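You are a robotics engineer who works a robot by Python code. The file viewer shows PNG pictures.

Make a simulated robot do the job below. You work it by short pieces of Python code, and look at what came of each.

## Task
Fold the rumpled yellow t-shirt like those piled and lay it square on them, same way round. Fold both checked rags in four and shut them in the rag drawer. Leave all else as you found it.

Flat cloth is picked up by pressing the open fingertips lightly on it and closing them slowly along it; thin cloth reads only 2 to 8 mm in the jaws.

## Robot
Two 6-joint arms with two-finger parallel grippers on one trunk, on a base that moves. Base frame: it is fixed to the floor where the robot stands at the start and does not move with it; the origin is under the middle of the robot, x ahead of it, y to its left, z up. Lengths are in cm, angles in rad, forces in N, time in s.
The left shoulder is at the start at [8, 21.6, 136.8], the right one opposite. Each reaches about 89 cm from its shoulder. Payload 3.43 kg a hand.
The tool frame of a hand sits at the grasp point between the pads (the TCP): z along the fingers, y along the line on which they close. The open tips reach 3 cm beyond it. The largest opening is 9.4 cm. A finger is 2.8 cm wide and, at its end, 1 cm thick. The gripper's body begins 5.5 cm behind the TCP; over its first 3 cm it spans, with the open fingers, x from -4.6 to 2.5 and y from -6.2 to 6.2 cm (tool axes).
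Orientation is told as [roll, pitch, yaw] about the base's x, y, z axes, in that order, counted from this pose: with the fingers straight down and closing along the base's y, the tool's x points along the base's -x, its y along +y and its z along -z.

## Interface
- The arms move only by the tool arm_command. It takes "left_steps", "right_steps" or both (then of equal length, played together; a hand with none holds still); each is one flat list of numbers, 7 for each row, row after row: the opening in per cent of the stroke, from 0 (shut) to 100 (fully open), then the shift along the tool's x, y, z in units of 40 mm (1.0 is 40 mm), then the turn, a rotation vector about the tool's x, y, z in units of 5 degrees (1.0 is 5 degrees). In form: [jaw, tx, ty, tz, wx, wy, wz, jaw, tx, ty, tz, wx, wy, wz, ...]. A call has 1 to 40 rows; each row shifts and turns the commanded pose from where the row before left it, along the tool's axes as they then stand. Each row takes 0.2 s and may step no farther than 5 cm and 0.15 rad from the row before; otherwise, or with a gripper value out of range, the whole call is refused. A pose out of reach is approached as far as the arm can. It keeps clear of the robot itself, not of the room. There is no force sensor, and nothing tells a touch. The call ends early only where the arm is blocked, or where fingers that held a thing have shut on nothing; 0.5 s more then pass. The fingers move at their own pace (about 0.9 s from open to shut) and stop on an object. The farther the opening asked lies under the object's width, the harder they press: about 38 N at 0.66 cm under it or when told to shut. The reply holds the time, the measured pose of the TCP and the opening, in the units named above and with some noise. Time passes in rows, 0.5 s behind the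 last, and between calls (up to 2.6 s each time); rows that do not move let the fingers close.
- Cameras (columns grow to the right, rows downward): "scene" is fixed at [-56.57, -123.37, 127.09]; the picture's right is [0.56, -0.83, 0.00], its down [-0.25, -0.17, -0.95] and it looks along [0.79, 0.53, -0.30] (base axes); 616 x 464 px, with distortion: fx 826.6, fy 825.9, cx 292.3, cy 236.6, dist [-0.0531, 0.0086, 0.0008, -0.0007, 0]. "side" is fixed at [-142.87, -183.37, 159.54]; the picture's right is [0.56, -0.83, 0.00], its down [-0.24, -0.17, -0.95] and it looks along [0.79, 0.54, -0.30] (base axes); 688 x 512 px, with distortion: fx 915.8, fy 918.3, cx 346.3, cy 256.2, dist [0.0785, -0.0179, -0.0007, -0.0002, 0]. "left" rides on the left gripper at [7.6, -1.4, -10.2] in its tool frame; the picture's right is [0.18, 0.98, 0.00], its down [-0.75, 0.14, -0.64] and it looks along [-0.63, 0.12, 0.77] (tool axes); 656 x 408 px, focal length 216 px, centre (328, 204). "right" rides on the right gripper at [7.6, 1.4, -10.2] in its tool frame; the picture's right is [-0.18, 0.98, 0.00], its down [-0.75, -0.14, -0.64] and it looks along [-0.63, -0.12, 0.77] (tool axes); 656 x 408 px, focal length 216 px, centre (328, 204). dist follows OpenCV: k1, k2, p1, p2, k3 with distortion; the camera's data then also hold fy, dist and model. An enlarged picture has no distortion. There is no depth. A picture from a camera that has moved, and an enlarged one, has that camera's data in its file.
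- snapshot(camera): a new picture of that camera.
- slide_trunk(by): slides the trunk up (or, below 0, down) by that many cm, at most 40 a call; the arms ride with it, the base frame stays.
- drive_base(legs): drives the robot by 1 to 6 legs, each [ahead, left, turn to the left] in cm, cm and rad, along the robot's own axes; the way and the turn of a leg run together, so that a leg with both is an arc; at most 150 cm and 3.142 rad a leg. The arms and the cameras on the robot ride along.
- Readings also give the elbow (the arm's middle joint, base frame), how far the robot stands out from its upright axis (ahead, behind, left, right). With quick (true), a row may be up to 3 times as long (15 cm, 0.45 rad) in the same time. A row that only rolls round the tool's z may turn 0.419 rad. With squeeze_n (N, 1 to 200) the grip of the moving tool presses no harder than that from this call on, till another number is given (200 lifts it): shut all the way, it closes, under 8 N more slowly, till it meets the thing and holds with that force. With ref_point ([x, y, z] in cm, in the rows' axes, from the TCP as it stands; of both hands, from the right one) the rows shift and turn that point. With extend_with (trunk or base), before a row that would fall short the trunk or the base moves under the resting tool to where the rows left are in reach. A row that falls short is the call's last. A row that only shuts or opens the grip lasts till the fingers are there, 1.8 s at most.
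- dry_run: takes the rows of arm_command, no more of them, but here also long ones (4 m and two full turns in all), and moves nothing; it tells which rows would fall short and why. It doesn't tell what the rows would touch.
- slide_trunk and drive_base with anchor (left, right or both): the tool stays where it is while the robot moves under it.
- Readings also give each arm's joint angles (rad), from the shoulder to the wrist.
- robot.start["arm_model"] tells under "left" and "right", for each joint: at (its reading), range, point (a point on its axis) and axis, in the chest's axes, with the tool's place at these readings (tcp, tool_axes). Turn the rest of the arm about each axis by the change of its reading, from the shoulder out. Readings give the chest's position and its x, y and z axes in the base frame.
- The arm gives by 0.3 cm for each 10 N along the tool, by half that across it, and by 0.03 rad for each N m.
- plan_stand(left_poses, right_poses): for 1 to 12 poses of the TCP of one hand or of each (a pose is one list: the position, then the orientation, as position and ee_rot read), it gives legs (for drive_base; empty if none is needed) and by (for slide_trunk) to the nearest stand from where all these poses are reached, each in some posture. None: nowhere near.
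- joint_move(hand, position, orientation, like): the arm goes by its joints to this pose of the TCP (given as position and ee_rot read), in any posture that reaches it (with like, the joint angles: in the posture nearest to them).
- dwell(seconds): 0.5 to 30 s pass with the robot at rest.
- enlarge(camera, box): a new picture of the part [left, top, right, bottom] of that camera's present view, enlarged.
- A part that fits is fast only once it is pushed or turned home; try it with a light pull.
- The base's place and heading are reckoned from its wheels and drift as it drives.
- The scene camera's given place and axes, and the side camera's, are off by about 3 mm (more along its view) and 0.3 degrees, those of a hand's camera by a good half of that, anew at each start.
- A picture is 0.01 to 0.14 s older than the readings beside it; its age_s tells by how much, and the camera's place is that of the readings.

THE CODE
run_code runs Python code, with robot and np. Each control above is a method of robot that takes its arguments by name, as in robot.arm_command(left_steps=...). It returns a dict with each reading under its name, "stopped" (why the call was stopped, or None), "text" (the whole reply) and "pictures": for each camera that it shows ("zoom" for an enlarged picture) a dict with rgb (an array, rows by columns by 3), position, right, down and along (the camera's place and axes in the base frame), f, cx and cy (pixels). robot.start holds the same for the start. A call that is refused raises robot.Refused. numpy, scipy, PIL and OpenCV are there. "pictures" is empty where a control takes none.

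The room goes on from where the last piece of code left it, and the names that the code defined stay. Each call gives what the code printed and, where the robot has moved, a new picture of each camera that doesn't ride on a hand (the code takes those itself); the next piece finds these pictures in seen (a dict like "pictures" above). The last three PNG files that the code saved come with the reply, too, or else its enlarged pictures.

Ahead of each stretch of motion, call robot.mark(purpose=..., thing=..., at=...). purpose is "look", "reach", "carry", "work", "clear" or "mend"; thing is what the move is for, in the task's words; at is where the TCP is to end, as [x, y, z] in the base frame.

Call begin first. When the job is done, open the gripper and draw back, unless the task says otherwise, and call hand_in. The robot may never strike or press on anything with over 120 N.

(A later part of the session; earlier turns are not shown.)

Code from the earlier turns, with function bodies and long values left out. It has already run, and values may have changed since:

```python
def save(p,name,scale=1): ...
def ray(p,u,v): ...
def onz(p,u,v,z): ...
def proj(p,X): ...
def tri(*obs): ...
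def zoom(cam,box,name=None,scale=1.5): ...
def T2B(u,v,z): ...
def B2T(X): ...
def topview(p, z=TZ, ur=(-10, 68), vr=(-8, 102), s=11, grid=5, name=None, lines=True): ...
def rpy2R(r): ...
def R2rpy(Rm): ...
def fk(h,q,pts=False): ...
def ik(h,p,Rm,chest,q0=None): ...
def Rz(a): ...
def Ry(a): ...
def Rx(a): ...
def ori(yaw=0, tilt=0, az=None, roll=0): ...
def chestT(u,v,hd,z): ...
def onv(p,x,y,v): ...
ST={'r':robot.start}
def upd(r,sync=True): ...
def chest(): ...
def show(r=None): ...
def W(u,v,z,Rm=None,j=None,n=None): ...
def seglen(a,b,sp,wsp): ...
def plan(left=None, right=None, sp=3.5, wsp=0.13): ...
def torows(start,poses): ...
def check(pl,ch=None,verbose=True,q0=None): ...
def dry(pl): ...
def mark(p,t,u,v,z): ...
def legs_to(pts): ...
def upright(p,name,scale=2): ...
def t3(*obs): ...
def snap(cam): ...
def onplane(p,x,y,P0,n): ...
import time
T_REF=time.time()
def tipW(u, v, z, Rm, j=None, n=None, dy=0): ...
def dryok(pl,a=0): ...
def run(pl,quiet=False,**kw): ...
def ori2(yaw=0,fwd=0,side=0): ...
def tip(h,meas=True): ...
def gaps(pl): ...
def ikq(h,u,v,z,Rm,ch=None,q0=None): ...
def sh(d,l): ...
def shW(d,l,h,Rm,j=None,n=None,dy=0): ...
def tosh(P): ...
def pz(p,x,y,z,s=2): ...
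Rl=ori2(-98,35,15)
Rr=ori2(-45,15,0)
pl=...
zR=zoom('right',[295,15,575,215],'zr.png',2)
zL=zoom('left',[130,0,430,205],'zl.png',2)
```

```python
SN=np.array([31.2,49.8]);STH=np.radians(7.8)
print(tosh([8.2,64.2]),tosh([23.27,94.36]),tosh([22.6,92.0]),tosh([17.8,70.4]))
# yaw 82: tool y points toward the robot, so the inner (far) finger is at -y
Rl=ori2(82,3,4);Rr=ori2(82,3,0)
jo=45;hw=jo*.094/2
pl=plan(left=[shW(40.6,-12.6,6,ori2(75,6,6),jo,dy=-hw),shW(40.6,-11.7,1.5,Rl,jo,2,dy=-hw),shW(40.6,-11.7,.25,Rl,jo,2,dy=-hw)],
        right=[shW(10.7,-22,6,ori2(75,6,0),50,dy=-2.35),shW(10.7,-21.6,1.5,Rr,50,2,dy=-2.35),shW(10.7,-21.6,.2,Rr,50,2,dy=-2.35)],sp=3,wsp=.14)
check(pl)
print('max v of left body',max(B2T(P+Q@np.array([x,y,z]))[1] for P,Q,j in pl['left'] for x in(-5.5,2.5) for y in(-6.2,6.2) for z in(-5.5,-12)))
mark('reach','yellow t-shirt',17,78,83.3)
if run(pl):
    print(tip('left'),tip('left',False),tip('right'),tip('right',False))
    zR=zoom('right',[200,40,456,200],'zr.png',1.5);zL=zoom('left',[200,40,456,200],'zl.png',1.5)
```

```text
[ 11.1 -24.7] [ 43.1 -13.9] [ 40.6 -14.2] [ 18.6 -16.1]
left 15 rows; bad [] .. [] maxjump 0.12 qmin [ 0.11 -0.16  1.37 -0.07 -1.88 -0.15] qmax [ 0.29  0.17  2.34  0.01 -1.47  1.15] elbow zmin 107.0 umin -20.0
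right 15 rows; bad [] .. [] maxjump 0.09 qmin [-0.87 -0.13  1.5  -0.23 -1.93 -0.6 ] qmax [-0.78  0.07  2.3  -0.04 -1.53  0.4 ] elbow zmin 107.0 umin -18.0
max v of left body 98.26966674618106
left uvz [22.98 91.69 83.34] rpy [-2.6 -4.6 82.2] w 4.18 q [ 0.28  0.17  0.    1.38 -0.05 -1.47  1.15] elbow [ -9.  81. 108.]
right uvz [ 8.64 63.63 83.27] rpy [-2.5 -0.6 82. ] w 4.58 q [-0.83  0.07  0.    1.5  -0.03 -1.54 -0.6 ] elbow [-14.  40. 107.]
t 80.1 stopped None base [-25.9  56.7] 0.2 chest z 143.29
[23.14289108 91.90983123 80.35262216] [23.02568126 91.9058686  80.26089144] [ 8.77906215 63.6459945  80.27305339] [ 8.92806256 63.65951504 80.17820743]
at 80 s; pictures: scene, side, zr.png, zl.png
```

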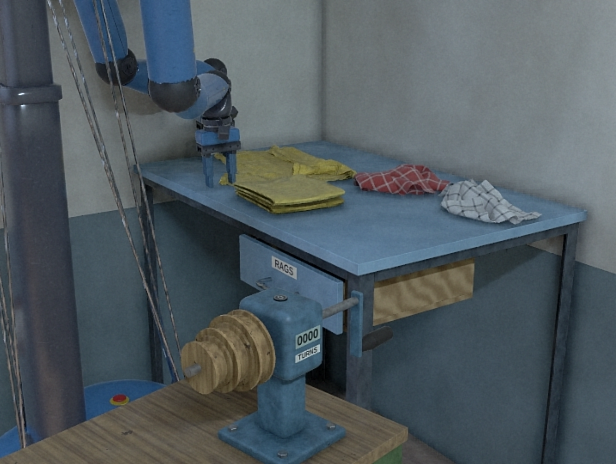

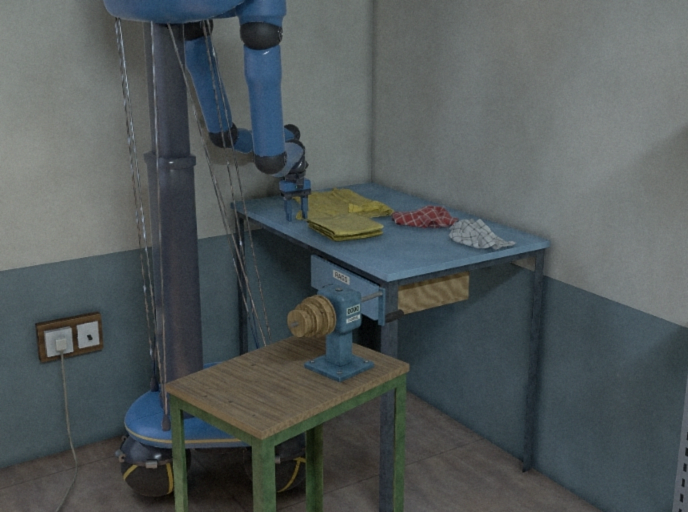

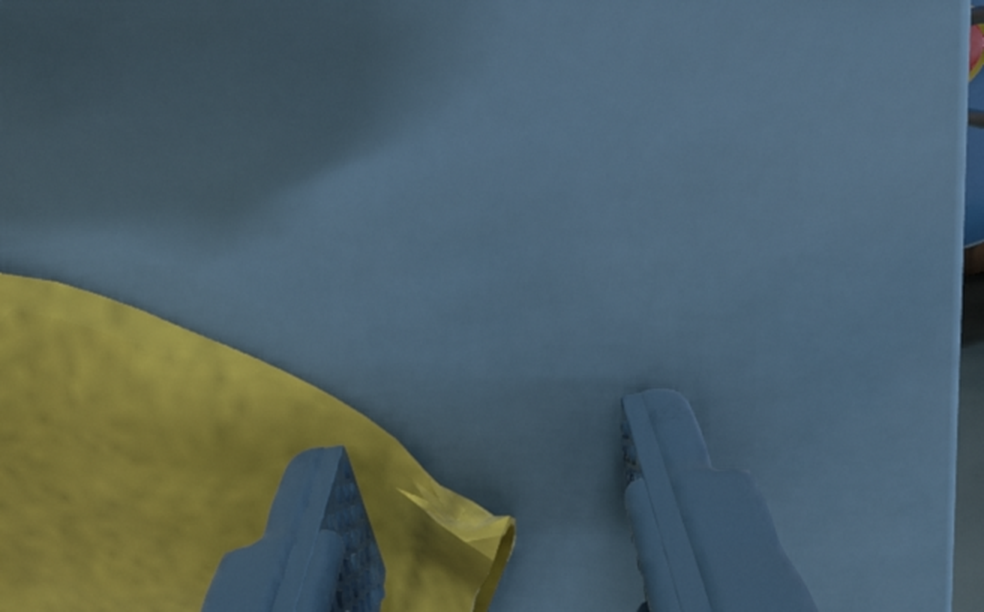

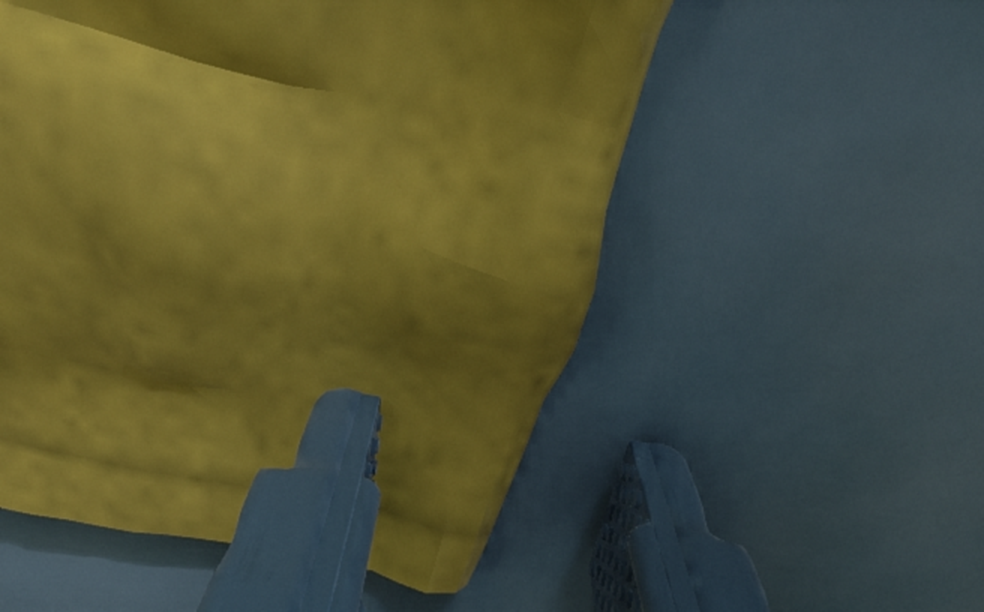

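```python
pl=plan(left=[shW(40.6,-11.7,.1,Rl,jo,1,dy=-hw),shW(40.6,-11.9,0.0,Rl,0,9,dy=-.15),shW(40.6,-11.9,0.0,Rl,0,2,dy=-.15)],
        right=[shW(10.7,-21.6,.05,Rr,50,1,dy=-2.35),shW(10.7,-21.8,-.05,Rr,0,9,dy=-.15),shW(10.7,-21.8,-.05,Rr,0,2,dy=-.15)])
if run(pl):
    print(tip('left'),tip('left',False),tip('right'),tip('right',False))
    zR=zoom('right',[200,40,456,200],'zr.png',1.5);zL=zoom('left',[200,40,456,200],'zl.png',1.5)
    zs=zoom('scene',[185,135,285,205],'zs.png',1.5)
```

```text
left uvz [24.66 91.41 83.28] rpy [-2.9 -4.6 82.2] w 0.34 q [ 0.26  0.22  0.    1.31 -0.05 -1.45  1.17] elbow [ -7.  82. 109.]
right uvz [10.57 63.42 83.22] rpy [-2.6 -0.4 82.4] w 0.3 q [-0.79  0.1   0.    1.46 -0.03 -1.53 -0.64] elbow [-13.  41. 108.]
t 82.5 stopped None base [-25.9  56.7] 0.2 chest z 143.29
[24.84806629 91.63077676 80.29348306] [24.77174008 91.66020275 80.09368024] [10.70183998 63.42342626 80.22311041] [10.90551706 63.38047734 80.04222601]
at 83 s; pictures: scene, side, zr.png, zl.png, zs.png
```

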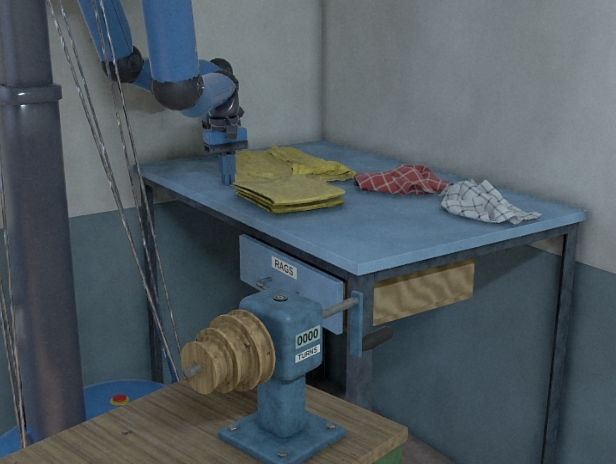

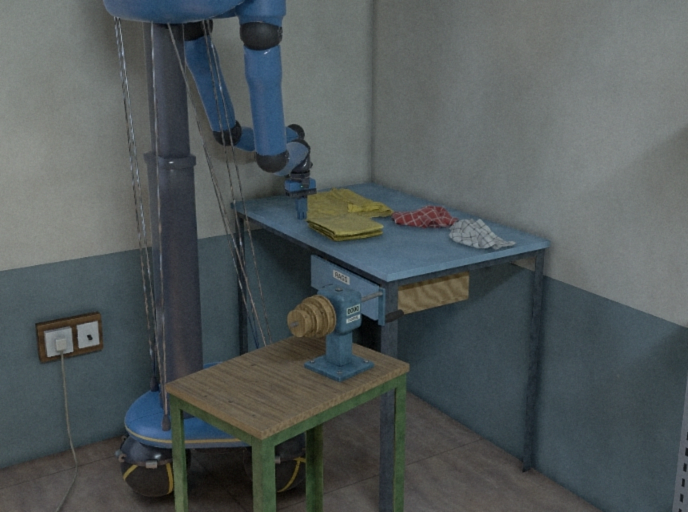

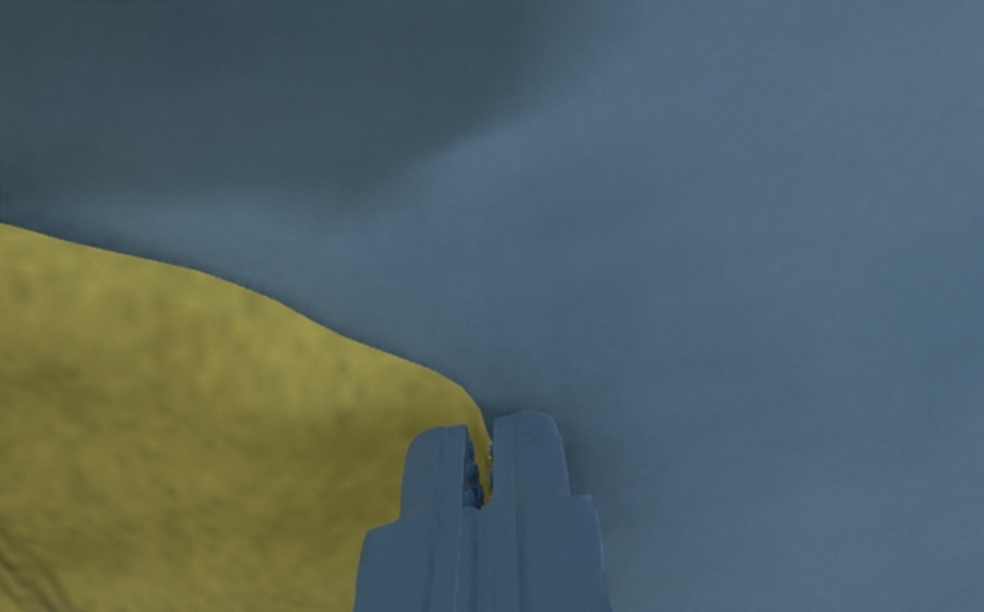

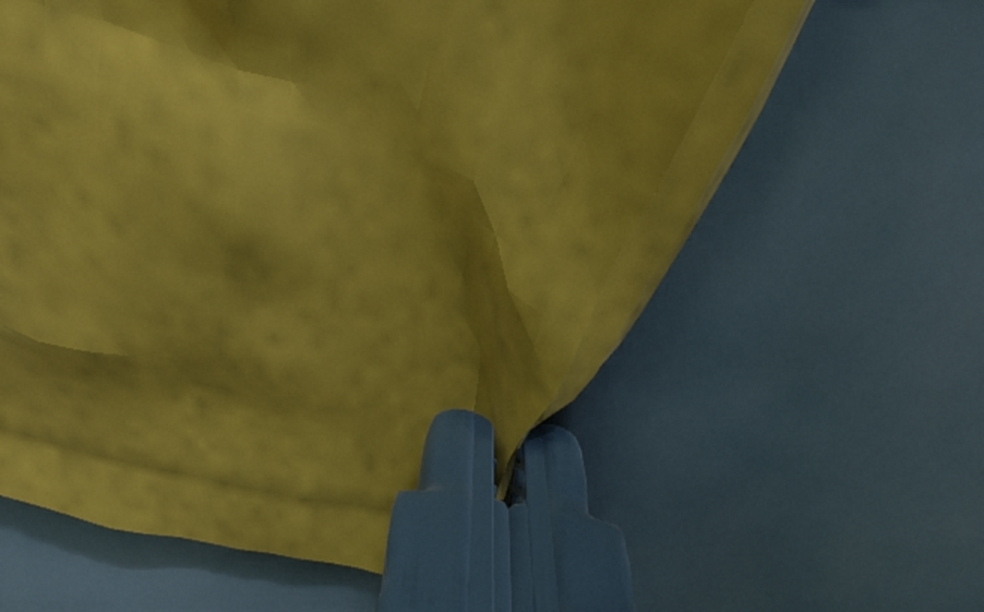

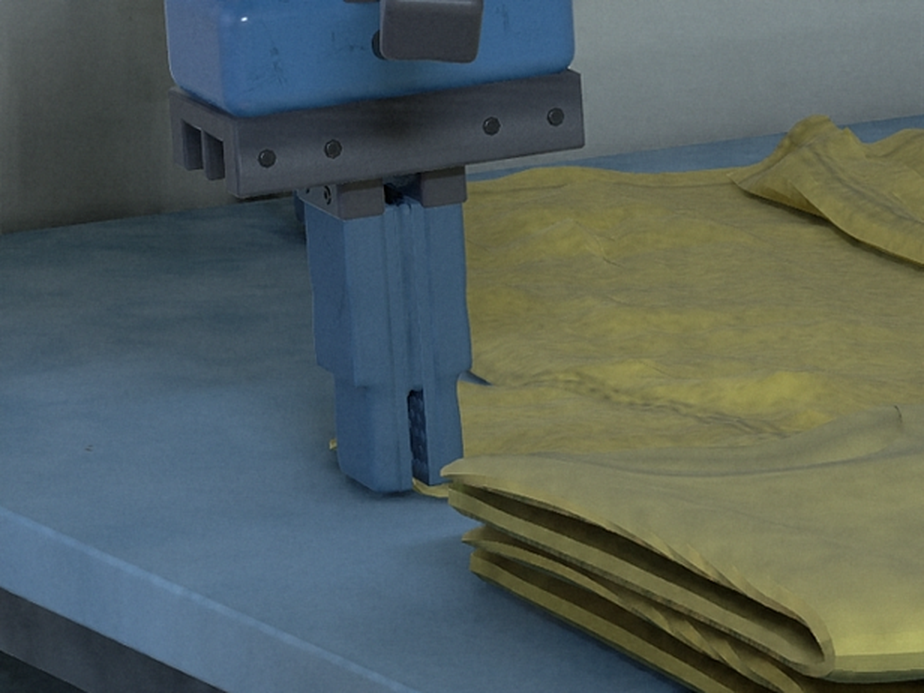

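```python
pl=plan(left=[shW(40.6,-11.6,1.8,Rl,0),shW(40.6,-10.6,3.3,Rl,0),shW(40.6,-8.8,3.8,ori2(82,2,5),0),shW(40.6,-7,3.2,ori2(82,0,5),0),shW(40.6,-5.8,2.0,ori2(82,-3,5),0)],
        right=[shW(10.7,-20.3,4.5,Rr,0),shW(10.7,-15.8,9,ori2(82,5,2),0),shW(10.7,-9,11,ori2(82,8,5),0),shW(10.7,-2.3,8.3,ori2(82,10,7),0),shW(10.7,2.6,3.2,ori2(82,10,8),0)],sp=2.3)
print(gaps(pl));check(pl)
mark('work','yellow t-shirt',33,76,85.5)
if run(pl):
    R5=snap('right');L5=snap('left');save(L5,'L.png',1.5);save(R5,'R.png',1.5)
    zs=zoom('scene',[205,115,375,205],'zs.png',2)
```

```text
[31.4 31.3 31.3 31.1 30.9 30.9 30.8 30.7 30.7 30.8 30.7 30.6 30.6 30.7
 30.7 30.8 30.9 31.1]
left 18 rows; bad [] .. [] maxjump 0.05 qmin [ 0.2   0.22  0.96 -0.1  -1.55  1.17] qmax [ 0.26  0.49  1.36 -0.05 -1.47  1.24] elbow zmin 109.0 umin -7.0
right 18 rows; bad [] .. [] maxjump 0.13 qmin [-0.78  0.11  0.84 -0.04 -1.73 -1.05] qmax [-0.41  0.57  1.63  0.06 -1.2  -0.65] elbow zmin 108.0 umin -12.0
left uvz [31.25 90.55 85.2 ] rpy [ 3.2 -4.8 81.6] w 0.34 q [ 0.2   0.48  0.    0.99 -0.1  -1.49  1.24] elbow [  2.  83. 113.]
right uvz [34.65 59.75 86.17] rpy [-8.8 -9.2 83.5] w 0.3 q [-0.41  0.56  0.    0.86  0.06 -1.21 -1.05] elbow [  3.  44. 115.]
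t 86.6 stopped None base [-25.9  56.7] 0.2 chest z 143.29
at 87 s; pictures: scene, side, L.png, R.png, zs.png
```

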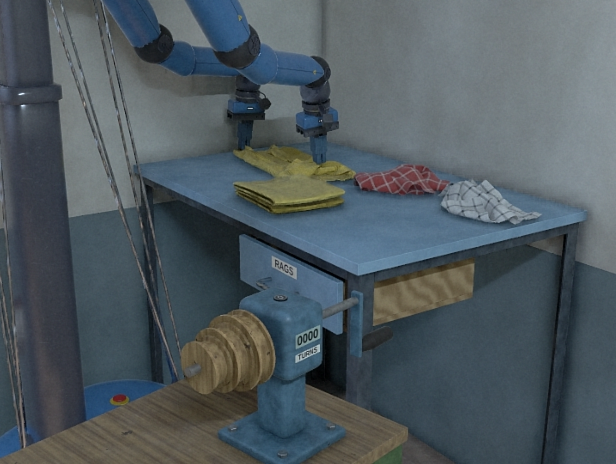

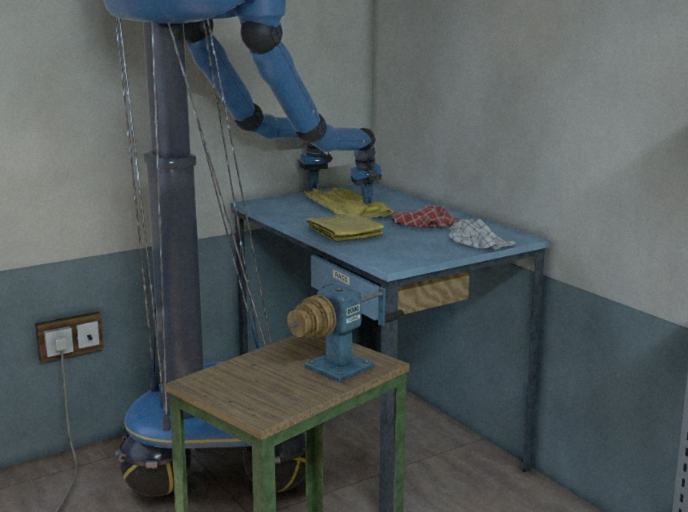

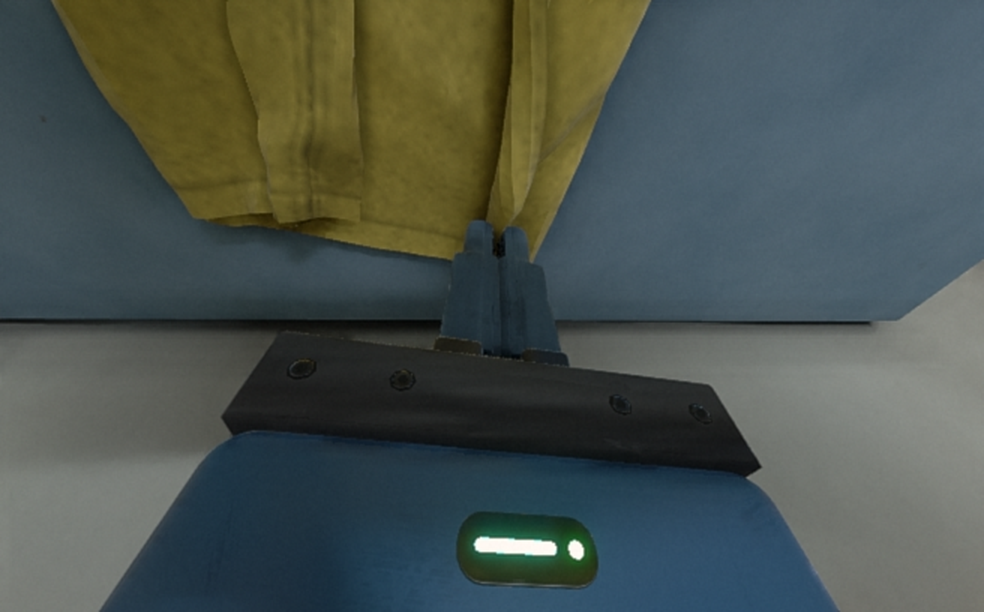

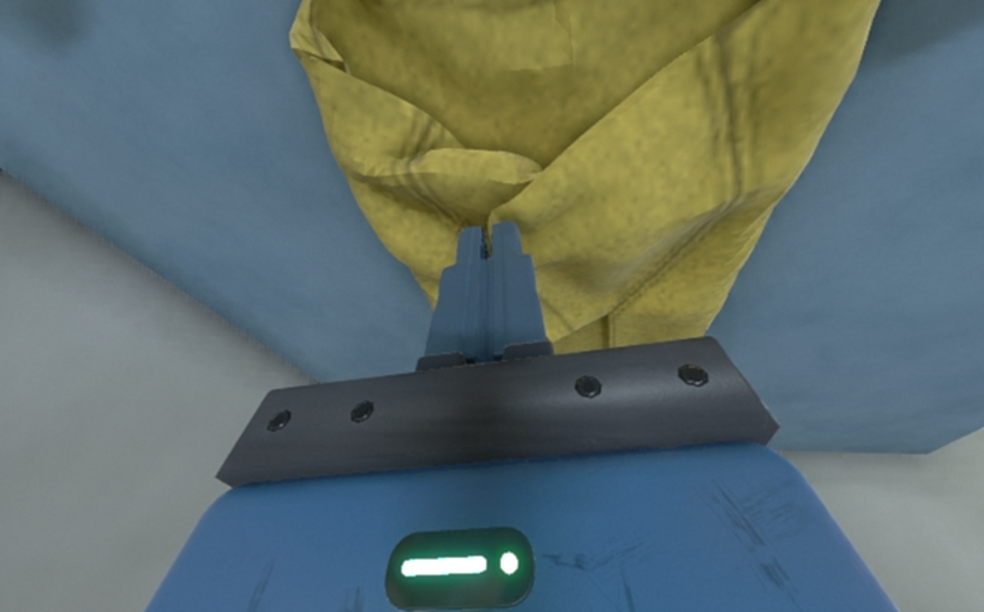

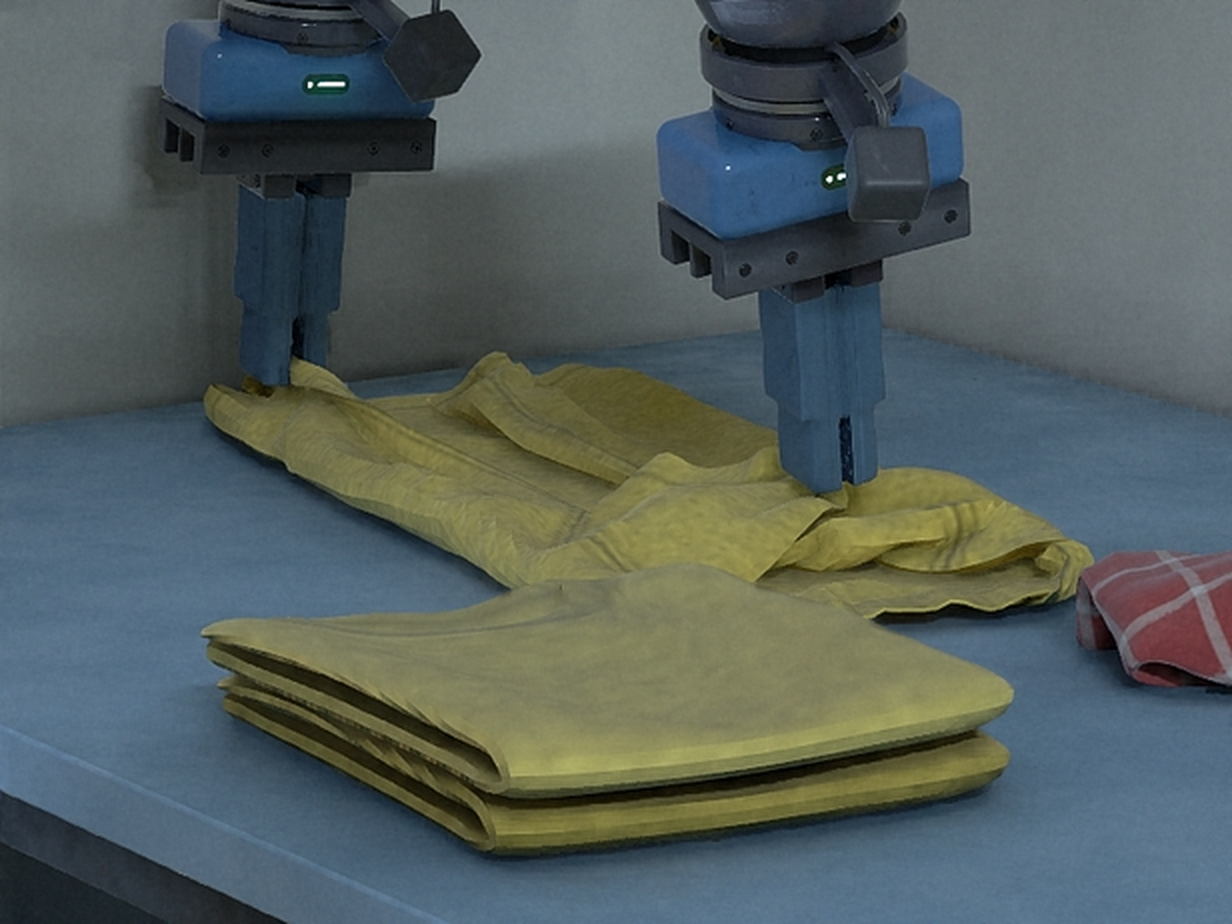

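```python
for nm,p,x,y,z in [('far hem',L5,193,217,81.3),('far',L5,55,0,81.2),('near',L5,650,0,81),('near',L5,590,135,81),('near hem',L5,535,262,81),('far sh',R5,292,38,81.8),('far',R5,347,175,81.8),('far',R5,432,303,81.2),('near sh',R5,879,0,81),('near',R5,810,160,81.2),('near',R5,775,205,81),('near',R5,707,333,81)]:
    P=pz(p,x,y,z,1.5);print(nm,P,tosh(P))
```

```text
far hem [44.2 90.  81.3] [41.6  7.4]
far [44.1 83.  81.2] [34.6  8.3]
near [26.4 82.3 81. ] [31.5 -9.2]
near [27.3 86.2 81. ] [35.5 -8.8]
near hem [28.6 92.5 81. ] [42.  -8.4]
far sh [39.4 51.  81.8] [2.3 8. ]
far [40.8 55.7 81.8] [7.1 8.7]
far [41.4 65.5 81.2] [16.9  8. ]
near sh [22.1 55.6 81. ] [ 4.5 -9.8]
near [22.3 60.2 81.2] [  9.1 -10.2]
near [22.8 62.3 81. ] [ 11.2 -10. ]
near [24.1 71.9 81. ] [ 20.9 -10. ]
at 87 s; pictures: none, as the robot has not moved
```

```python
Rl=ori2(82,-3,5);Rr=ori2(82,10,8)
pl=plan(left=[shW(40.6,-5.8,1.8,Rl,0),shW(40.6,-4.8,1.8,Rl,24,3),shW(40.6,-3.2,2.0,Rl,26),shW(39.5,-2,7,ori2(82,3,5),35),tipW(33,80,96,ori2(82,20,8),45)],
        right=[shW(10.7,3.9,3.2,Rr,0),shW(10.7,4.9,3.2,Rr,24,3),shW(10.7,6,3.6,Rr,26),shW(10.5,5.5,8,ori2(78,12,8),35),tipW(24,50,98,ori2(55,16,8),45)],sp=3)
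check(pl)
mark('clear','yellow t-shirt',28,65,100)
if run(pl):
    R5=snap('right');L5=snap('left');save(R5,'R.png',1.5)
    zR=zoom('right',[170,0,560,230]);zL=zoom('left',[130,0,530,230])
    a=topview(zR,z=81.2,ur=(14,52),vr=(42,100),s=20,name='t1.png')
    zs=zoom('scene',[205,125,375,205],'zs.png',2)
```

```text
left 14 rows; bad [] .. [] maxjump 0.19 qmin [-0.05  0.24  0.8  -0.15 -1.62  1.24] qmax [ 0.2   0.58  1.73 -0.08 -1.42  1.46] elbow zmin 109.0 umin -6.0
right 14 rows; bad [] .. [] maxjump 0.21 qmin [-0.39  0.11  0.6   0.05 -1.79 -1.09] qmax [-0.3   0.71  1.98  0.07 -1.1  -0.65] elbow zmin 108.0 umin -10.0
left uvz [32.1  79.56 98.88] rpy [-19.2 -10.2  85.3] w 4.24 q [-0.05  0.24  0.    1.73 -0.16 -1.62  1.46] elbow [ -6.  78. 109.]
right uvz [ 23.25  49.64 100.84] rpy [ -8.6 -15.3  57.8] w 4.1 q [-0.3   0.12  0.    1.98  0.05 -1.79 -0.66] elbow [-10.  38. 108.]
t 90.7 stopped None base [-25.9  56.7] 0.2 chest z 143.29
at 91 s; pictures: scene, side, R.png, t1.png, zs.png
```

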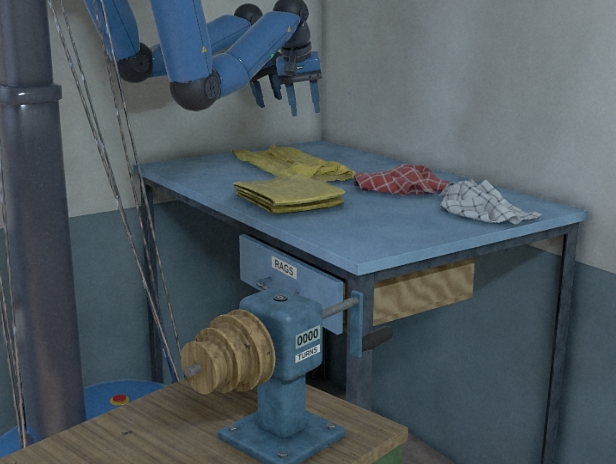

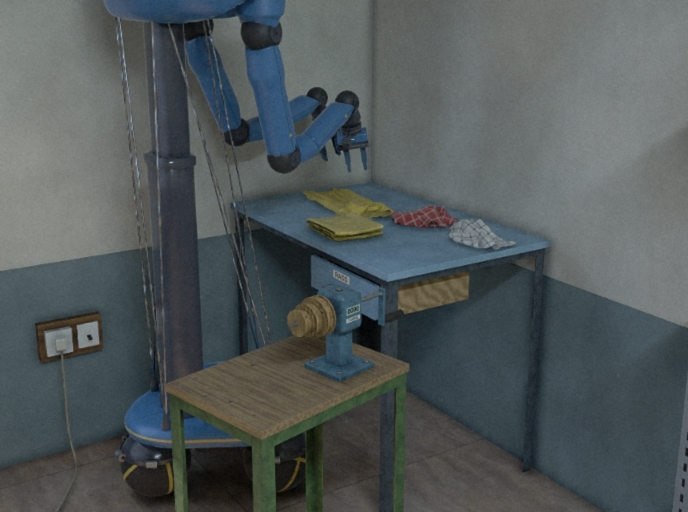

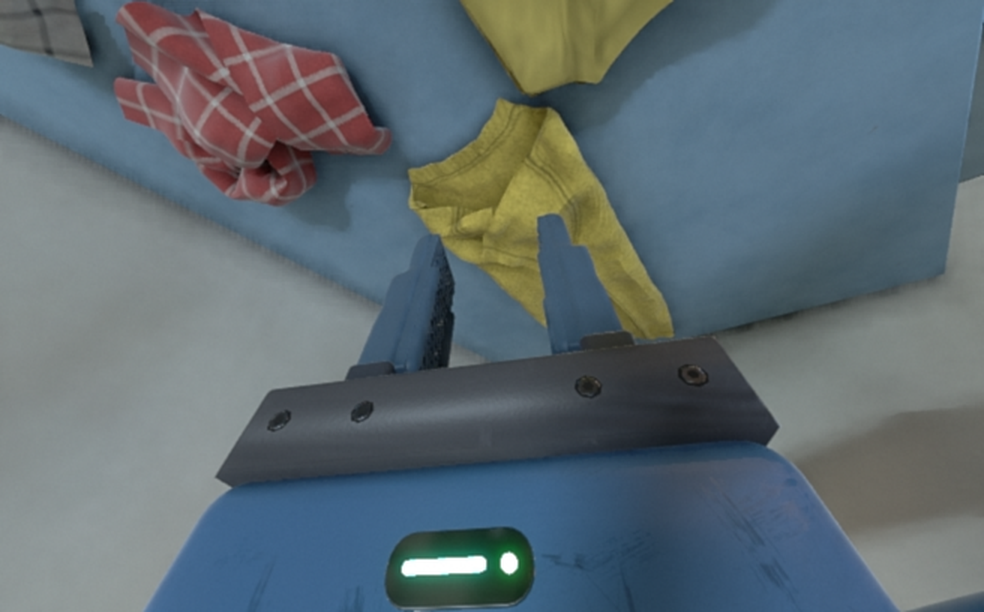

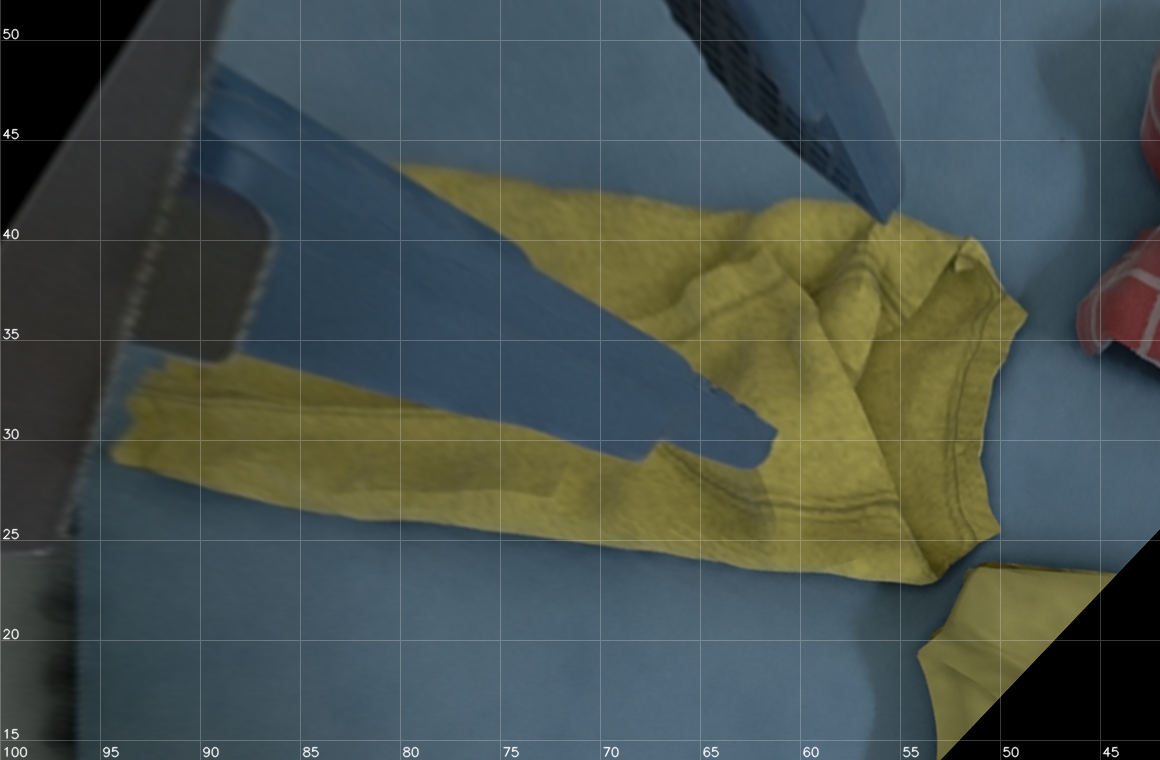

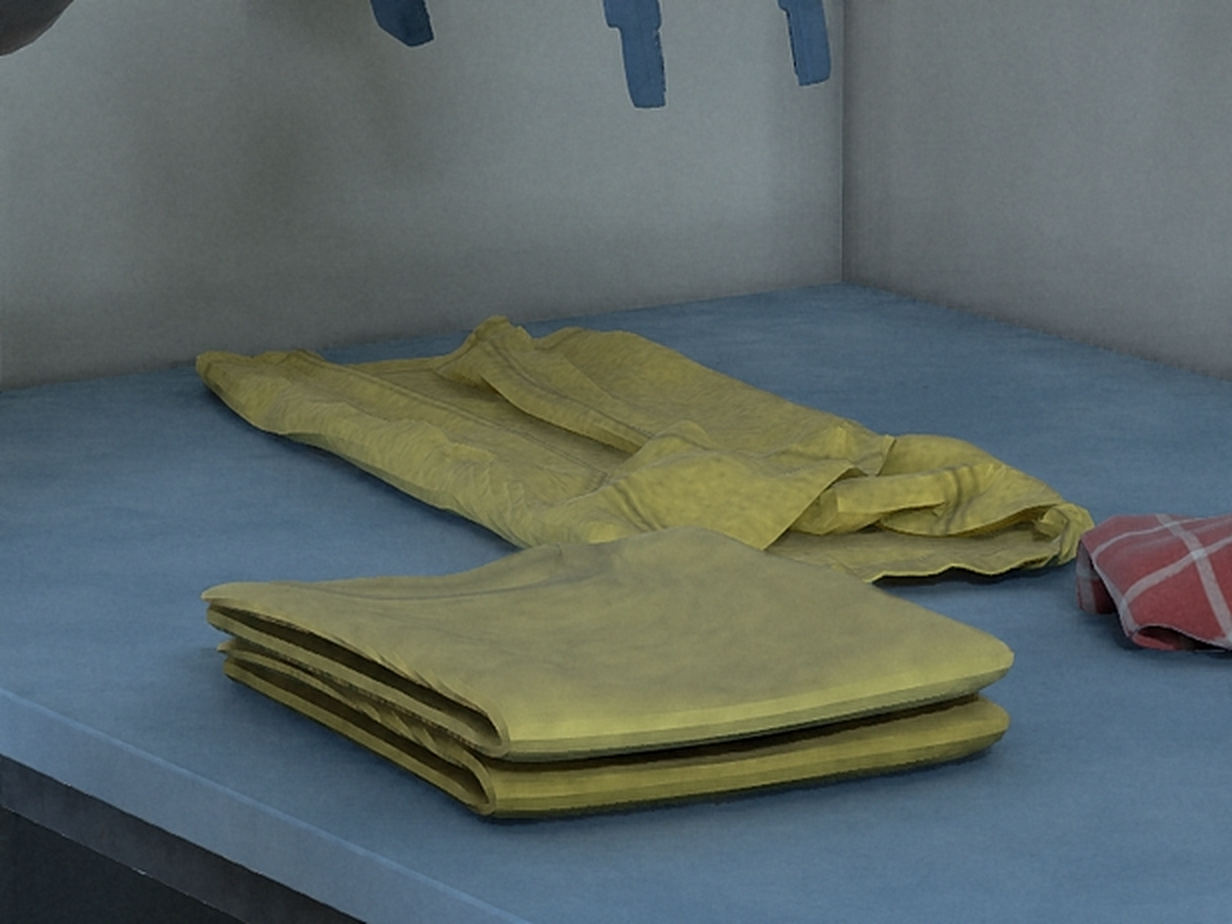

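```python
print([tosh(pz(zL,x,y,80.5,1)) for x,y in []])
a=topview(zL,z=80.6,ur=(22,50),vr=(80,100),s=30,grid=2,name='t1.png')
# yaw -8: tool y points to +v (along the shirt toward the hem)
Rl=ori2(-8,4,-1);Rr=ori2(-8,3,2)
jl=38;hl=jl*.047
pl=plan(left=[shW(38,-.8,7,ori2(5,9,3),jl,dy=-hl),shW(39.5,-.5,1.6,Rl,jl,2,dy=-hl),shW(39.5,-.5,.2,Rl,jl,2,dy=-hl)],
        right=[shW(3.8,-.6,7,ori2(0,7,2),jl,dy=hl),shW(3.8,-.3,1.6,Rr,jl,2,dy=hl),shW(3.8,-.3,.1,Rr,jl,2,dy=hl)],sp=3,wsp=.14)
check(pl)
def vmax(pl): return max(B2T(P+Q@np.array([x,y,z]))[1] for P,Q,j in pl['left'] for x,y,z in [(x,y,z) for x in(-4.6,2.5) for y in(-6.2,6.2) for z in(-5.5,-12)]+[(9.5,-3,-10),(9.5,0.5,-10)])
print('max v of left body',vmax(pl))
```

```text
[]
left 14 rows; bad [] .. [] maxjump 0.27 qmin [-0.02  0.25  0.63 -0.12 -1.61 -0.39] qmax [ 0.23  0.65  1.69  0.04 -1.21  1.3 ] elbow zmin 109.0 umin -5.0
right 14 rows; bad [] .. [] maxjump 0.15 qmin [-0.33  0.13  0.95 -0.01 -1.76 -0.55] qmax [-0.31  0.46  1.93  0.04 -1.34  0.45] elbow zmin 108.0 umin -10.0
max v of left body 97.51913966945534
at 91 s; pictures: t1.png
```

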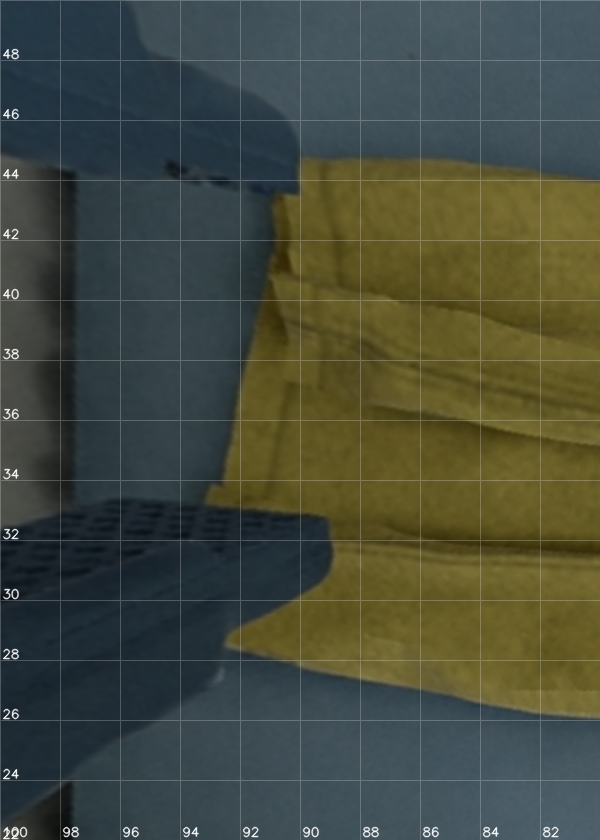

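```python
pl=plan(left=[shW(38,-.8,7,ori2(5,9,3),jl,dy=-hl),shW(39.7,-.5,1.6,Rl,jl,2,dy=-hl),shW(39.7,-.5,.15,Rl,jl,3,dy=-hl)],
        right=[shW(3.8,-.6,7,ori2(0,7,2),jl,dy=hl),shW(3.9,-.3,1.6,Rr,jl,2,dy=hl),shW(3.9,-.3,.1,Rr,jl,3,dy=hl)],sp=3,wsp=.14)
mark('reach','yellow t-shirt',34,72,83.2)
if run(pl,quiet=True):
    zR=zoom('right',[200,40,456,200],'zr.png',1.2);zL=zoom('left',[200,40,456,200],'zl.png',1.2)
    print(tip('left'),tip('left',False),tip('right'),tip('right',False))
```

```text
[36.49217718 91.00092212 80.39847094] [36.34264513 90.96889645 80.23654743] [31.12593676 52.05423966 80.20554658] [31.18707425 51.93708987 80.12535189]
at 94 s; pictures: scene, side, zr.png, zl.png
```

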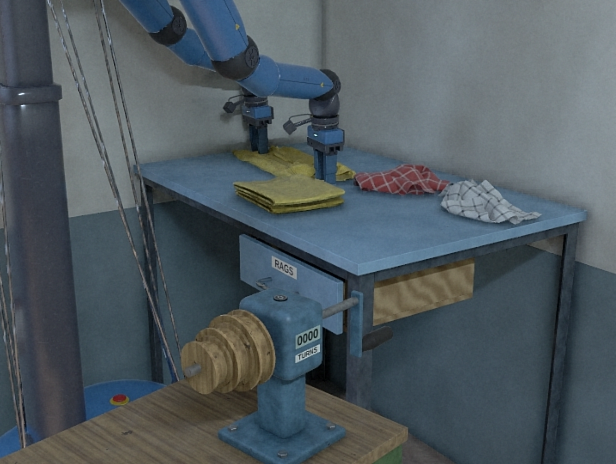

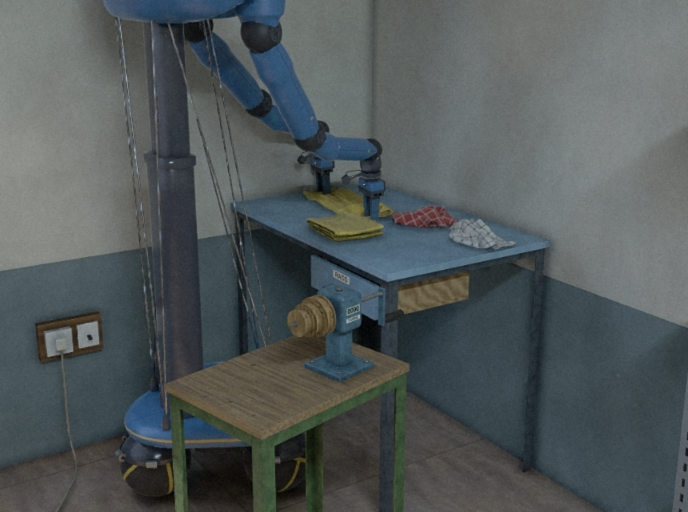

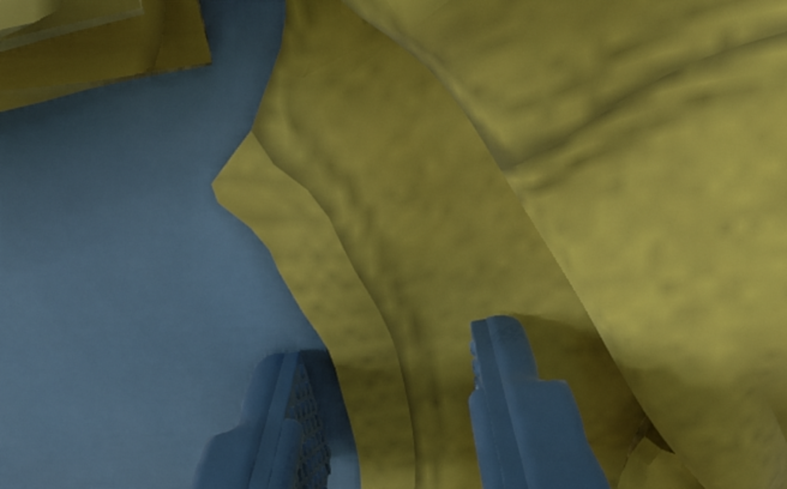

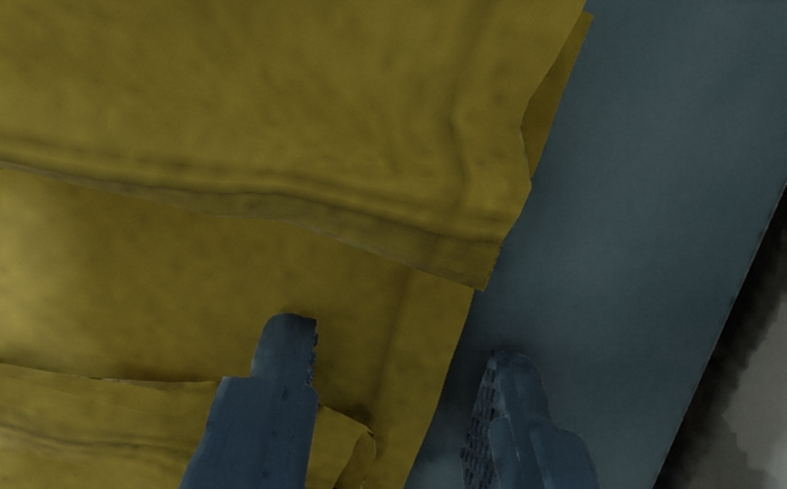

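```python
Rl=ori2(-8,3,-2.5)
pl=plan(left=[shW(39.7,-.5,.05,Rl,jl,1,dy=-hl),shW(39.9,-.5,-.05,Rl,0,8,dy=-.15),shW(39.9,-.5,-.05,Rl,0,2,dy=-.15)],
        right=[shW(3.9,-.3,.05,Rr,jl,1,dy=hl),shW(3.8,-.3,-.05,Rr,0,8,dy=.1),shW(3.8,-.3,-.05,Rr,0,2,dy=.1)])
if run(pl):
    if min(ST['r']['left_width'],ST['r']['right_width'])>.1:
        mark('carry','yellow t-shirt',32,69,98)
        pl=plan(left=[shW(39.3,-.5,4,ori2(-8,4,-4),0),shW(37.8,-1,10,ori2(-8,6,-8),0)],right=[shW(4.4,-.3,4,ori2(-8,4,4),0),shW(5.6,-.8,10,ori2(-8,6,8),0)],sp=2.5)
        check(pl);run(pl)
    zR=zoom('right',[100,0,656,250],'zr.png',1.5);zL=zoom('left',[0,0,556,250],'zl.png',1.5)
    zs=zoom('scene',[205,95,385,205],'zs.png',2)
```

```text
left off cmd by [0.11 0.01 0.29]
left uvz [36.1  89.69 83.33] rpy [-2.  -3.8 -8.3] w 0.32 q [ 0.22  0.66  0.    0.61  0.06 -1.22 -0.39] elbow [  6.  84. 117.]
right uvz [31.21 53.49 83.24] rpy [ 2.2 -2.2 -7.6] w 0.28 q [-0.34  0.5   0.    0.88  0.02 -1.33  0.48] elbow [  2.  42. 113.]
t 96.5 stopped None base [-25.9  56.7] 0.2 chest z 143.29
left 5 rows; bad [] .. [] maxjump 0.15 qmin [ 0.22  0.49  0.75  0.07 -1.62 -0.38] qmax [ 0.23  0.61  1.2   0.16 -1.32 -0.37] elbow zmin 113.0 umin 2.0
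right 5 rows; bad [] .. [] maxjump 0.11 qmin [-0.34  0.4   0.99  0.03 -1.6   0.48] qmax [-0.34  0.47  1.34  0.1  -1.39  0.49] elbow zmin 111.0 umin -1.0
left uvz [35.08 87.8  93.23] rpy [-6.9 -7.4 -8. ] w 0.32 q [ 0.23  0.48  0.    1.22  0.16 -1.62 -0.37] elbow [  2.  83. 113.]
right uvz [30.8  55.15 93.06] rpy [ 8.8 -4.6 -7.6] w 0.28 q [-0.34  0.4   0.    1.35  0.1  -1.61  0.48] elbow [ -1.  41. 111.]
t 98.1 stopped None base [-25.9  56.7] 0.2 chest z 143.29
at 99 s; pictures: scene, side, zr.png, zl.png, zs.png
```

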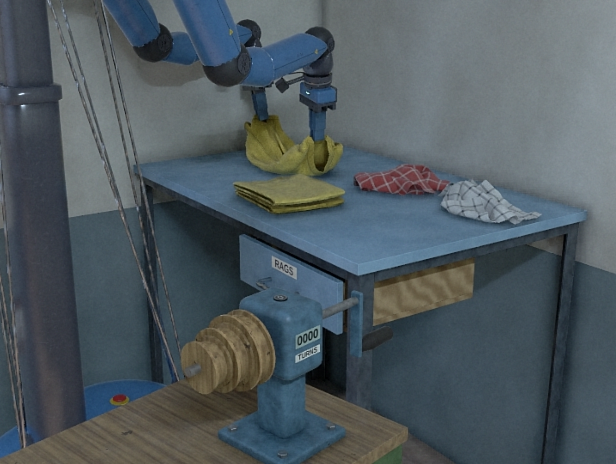

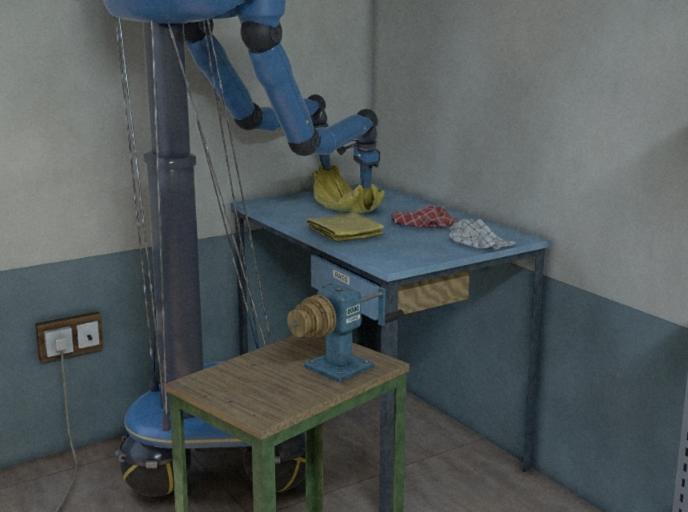

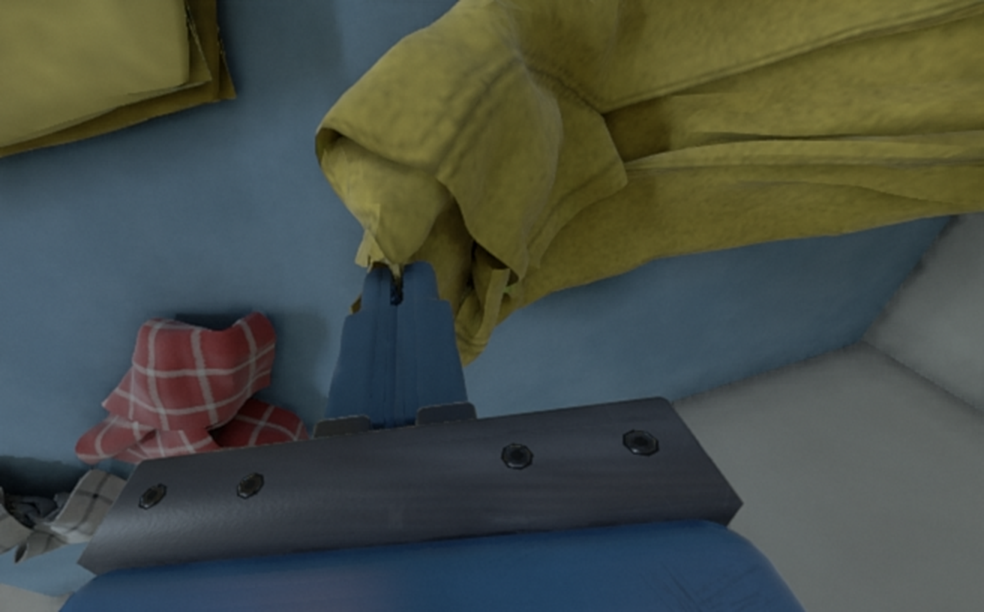

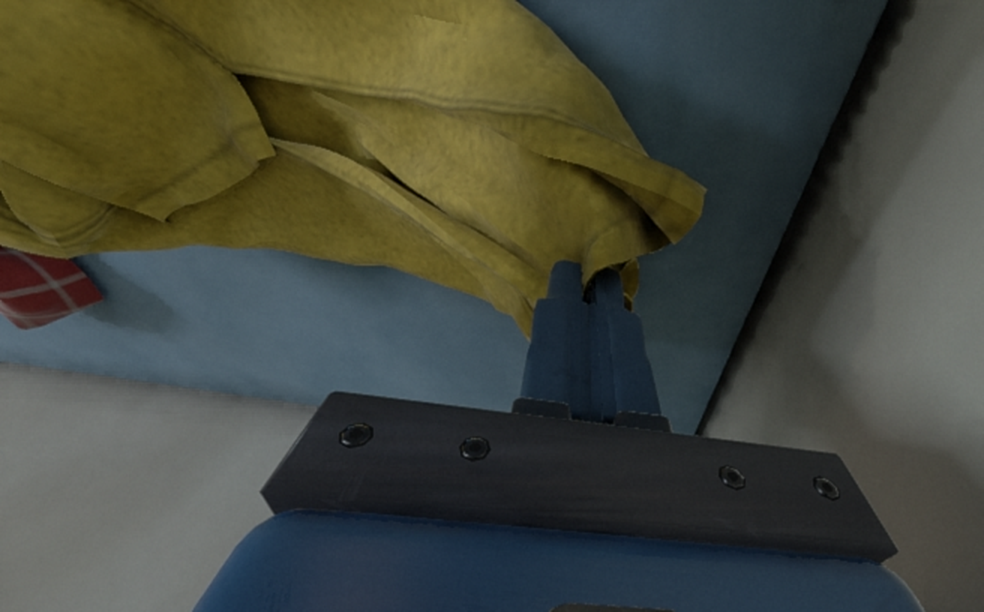

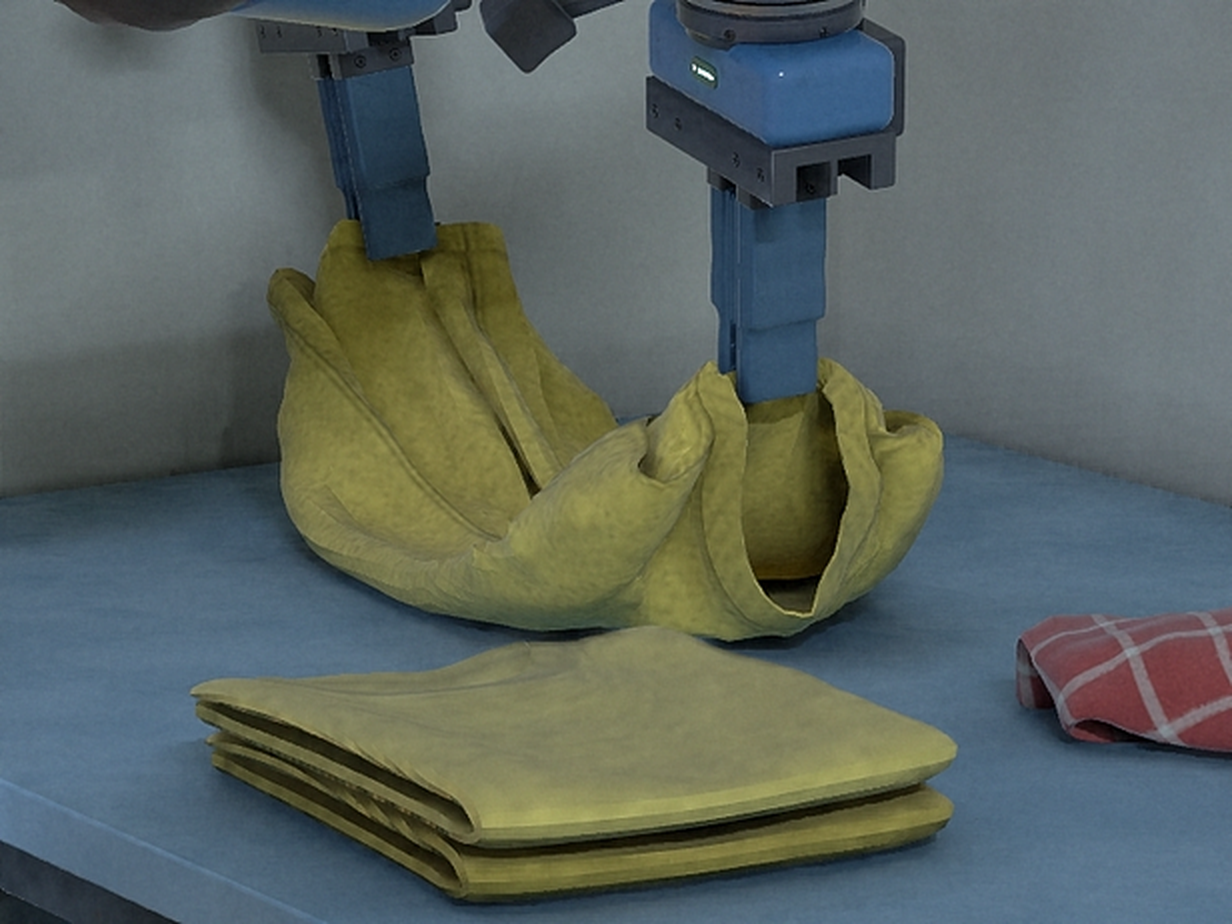

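```python
pl=plan(left=[tipW(32,85,98,ori2(-7,14,-8),0),tipW(22,68,99,ori2(-5,14,-8),0),tipW(13.8,48.2,97,ori2(-3,12,-10),0),tipW(13.8,48.2,95,ori2(-3,10,-10),0,3)],
        right=[tipW(28,52,98,ori2(-7,12,8),0),tipW(19,35,98.5,ori2(-5,14,8),0),tipW(12,15,96,ori2(-3,12,8),0),tipW(12,15,94,ori2(-3,10,8),0,3)],sp=3)
print(gaps(pl));check(pl)
mark('carry','yellow t-shirt',13,32,88)
if run(pl):
    zR=zoom('right',[100,0,656,250],'zr.png',1.5);zL=zoom('left',[0,0,556,250],'zl.png',1.5)
    zs=zoom('scene',[210,110,410,240],'zs.png',2)
```

```text
[32.5 32.7 33.  33.2 33.2 33.2 33.2 33.2 33.2 33.2 33.1 33.2 33.2 33.2
 33.2 33.2 33.2 33.2 33.3 33.3 33.3 33.3]
left 22 rows; bad [] .. [] maxjump 0.13 qmin [-0.78  0.06  1.35 -0.02 -1.88 -0.35] qmax [ 0.23  0.44  2.08  0.19 -1.68  0.7 ] elbow zmin 107.0 umin -13.0
right 22 rows; bad [] .. [] maxjump 0.12 qmin [-0.33 -0.05  1.47  0.07 -1.99 -0.61] qmax [ 0.77  0.36  2.18  0.27 -1.66  0.48] elbow zmin 107.0 umin -16.0
right off cmd by [ 0.32 -0.14  0.08]
left uvz [13.27 48.65 97.94] rpy [ -9.4 -10.9  -3.3] w 0.32 q [-0.77  0.11  0.    1.9   0.   -1.76  0.69] elbow [-12.  73. 108.]
right uvz [11.8  14.44 97.01] rpy [ 8.4 -9.5 -2.5] w 0.28 q [ 0.74  0.03  0.    1.97  0.24 -1.96 -0.61] elbow [-14.  32. 107.]
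t 103.7 stopped None base [-25.9  56.7] 0.2 chest z 143.29
at 104 s; pictures: scene, side, zr.png, zl.png, zs.png
```

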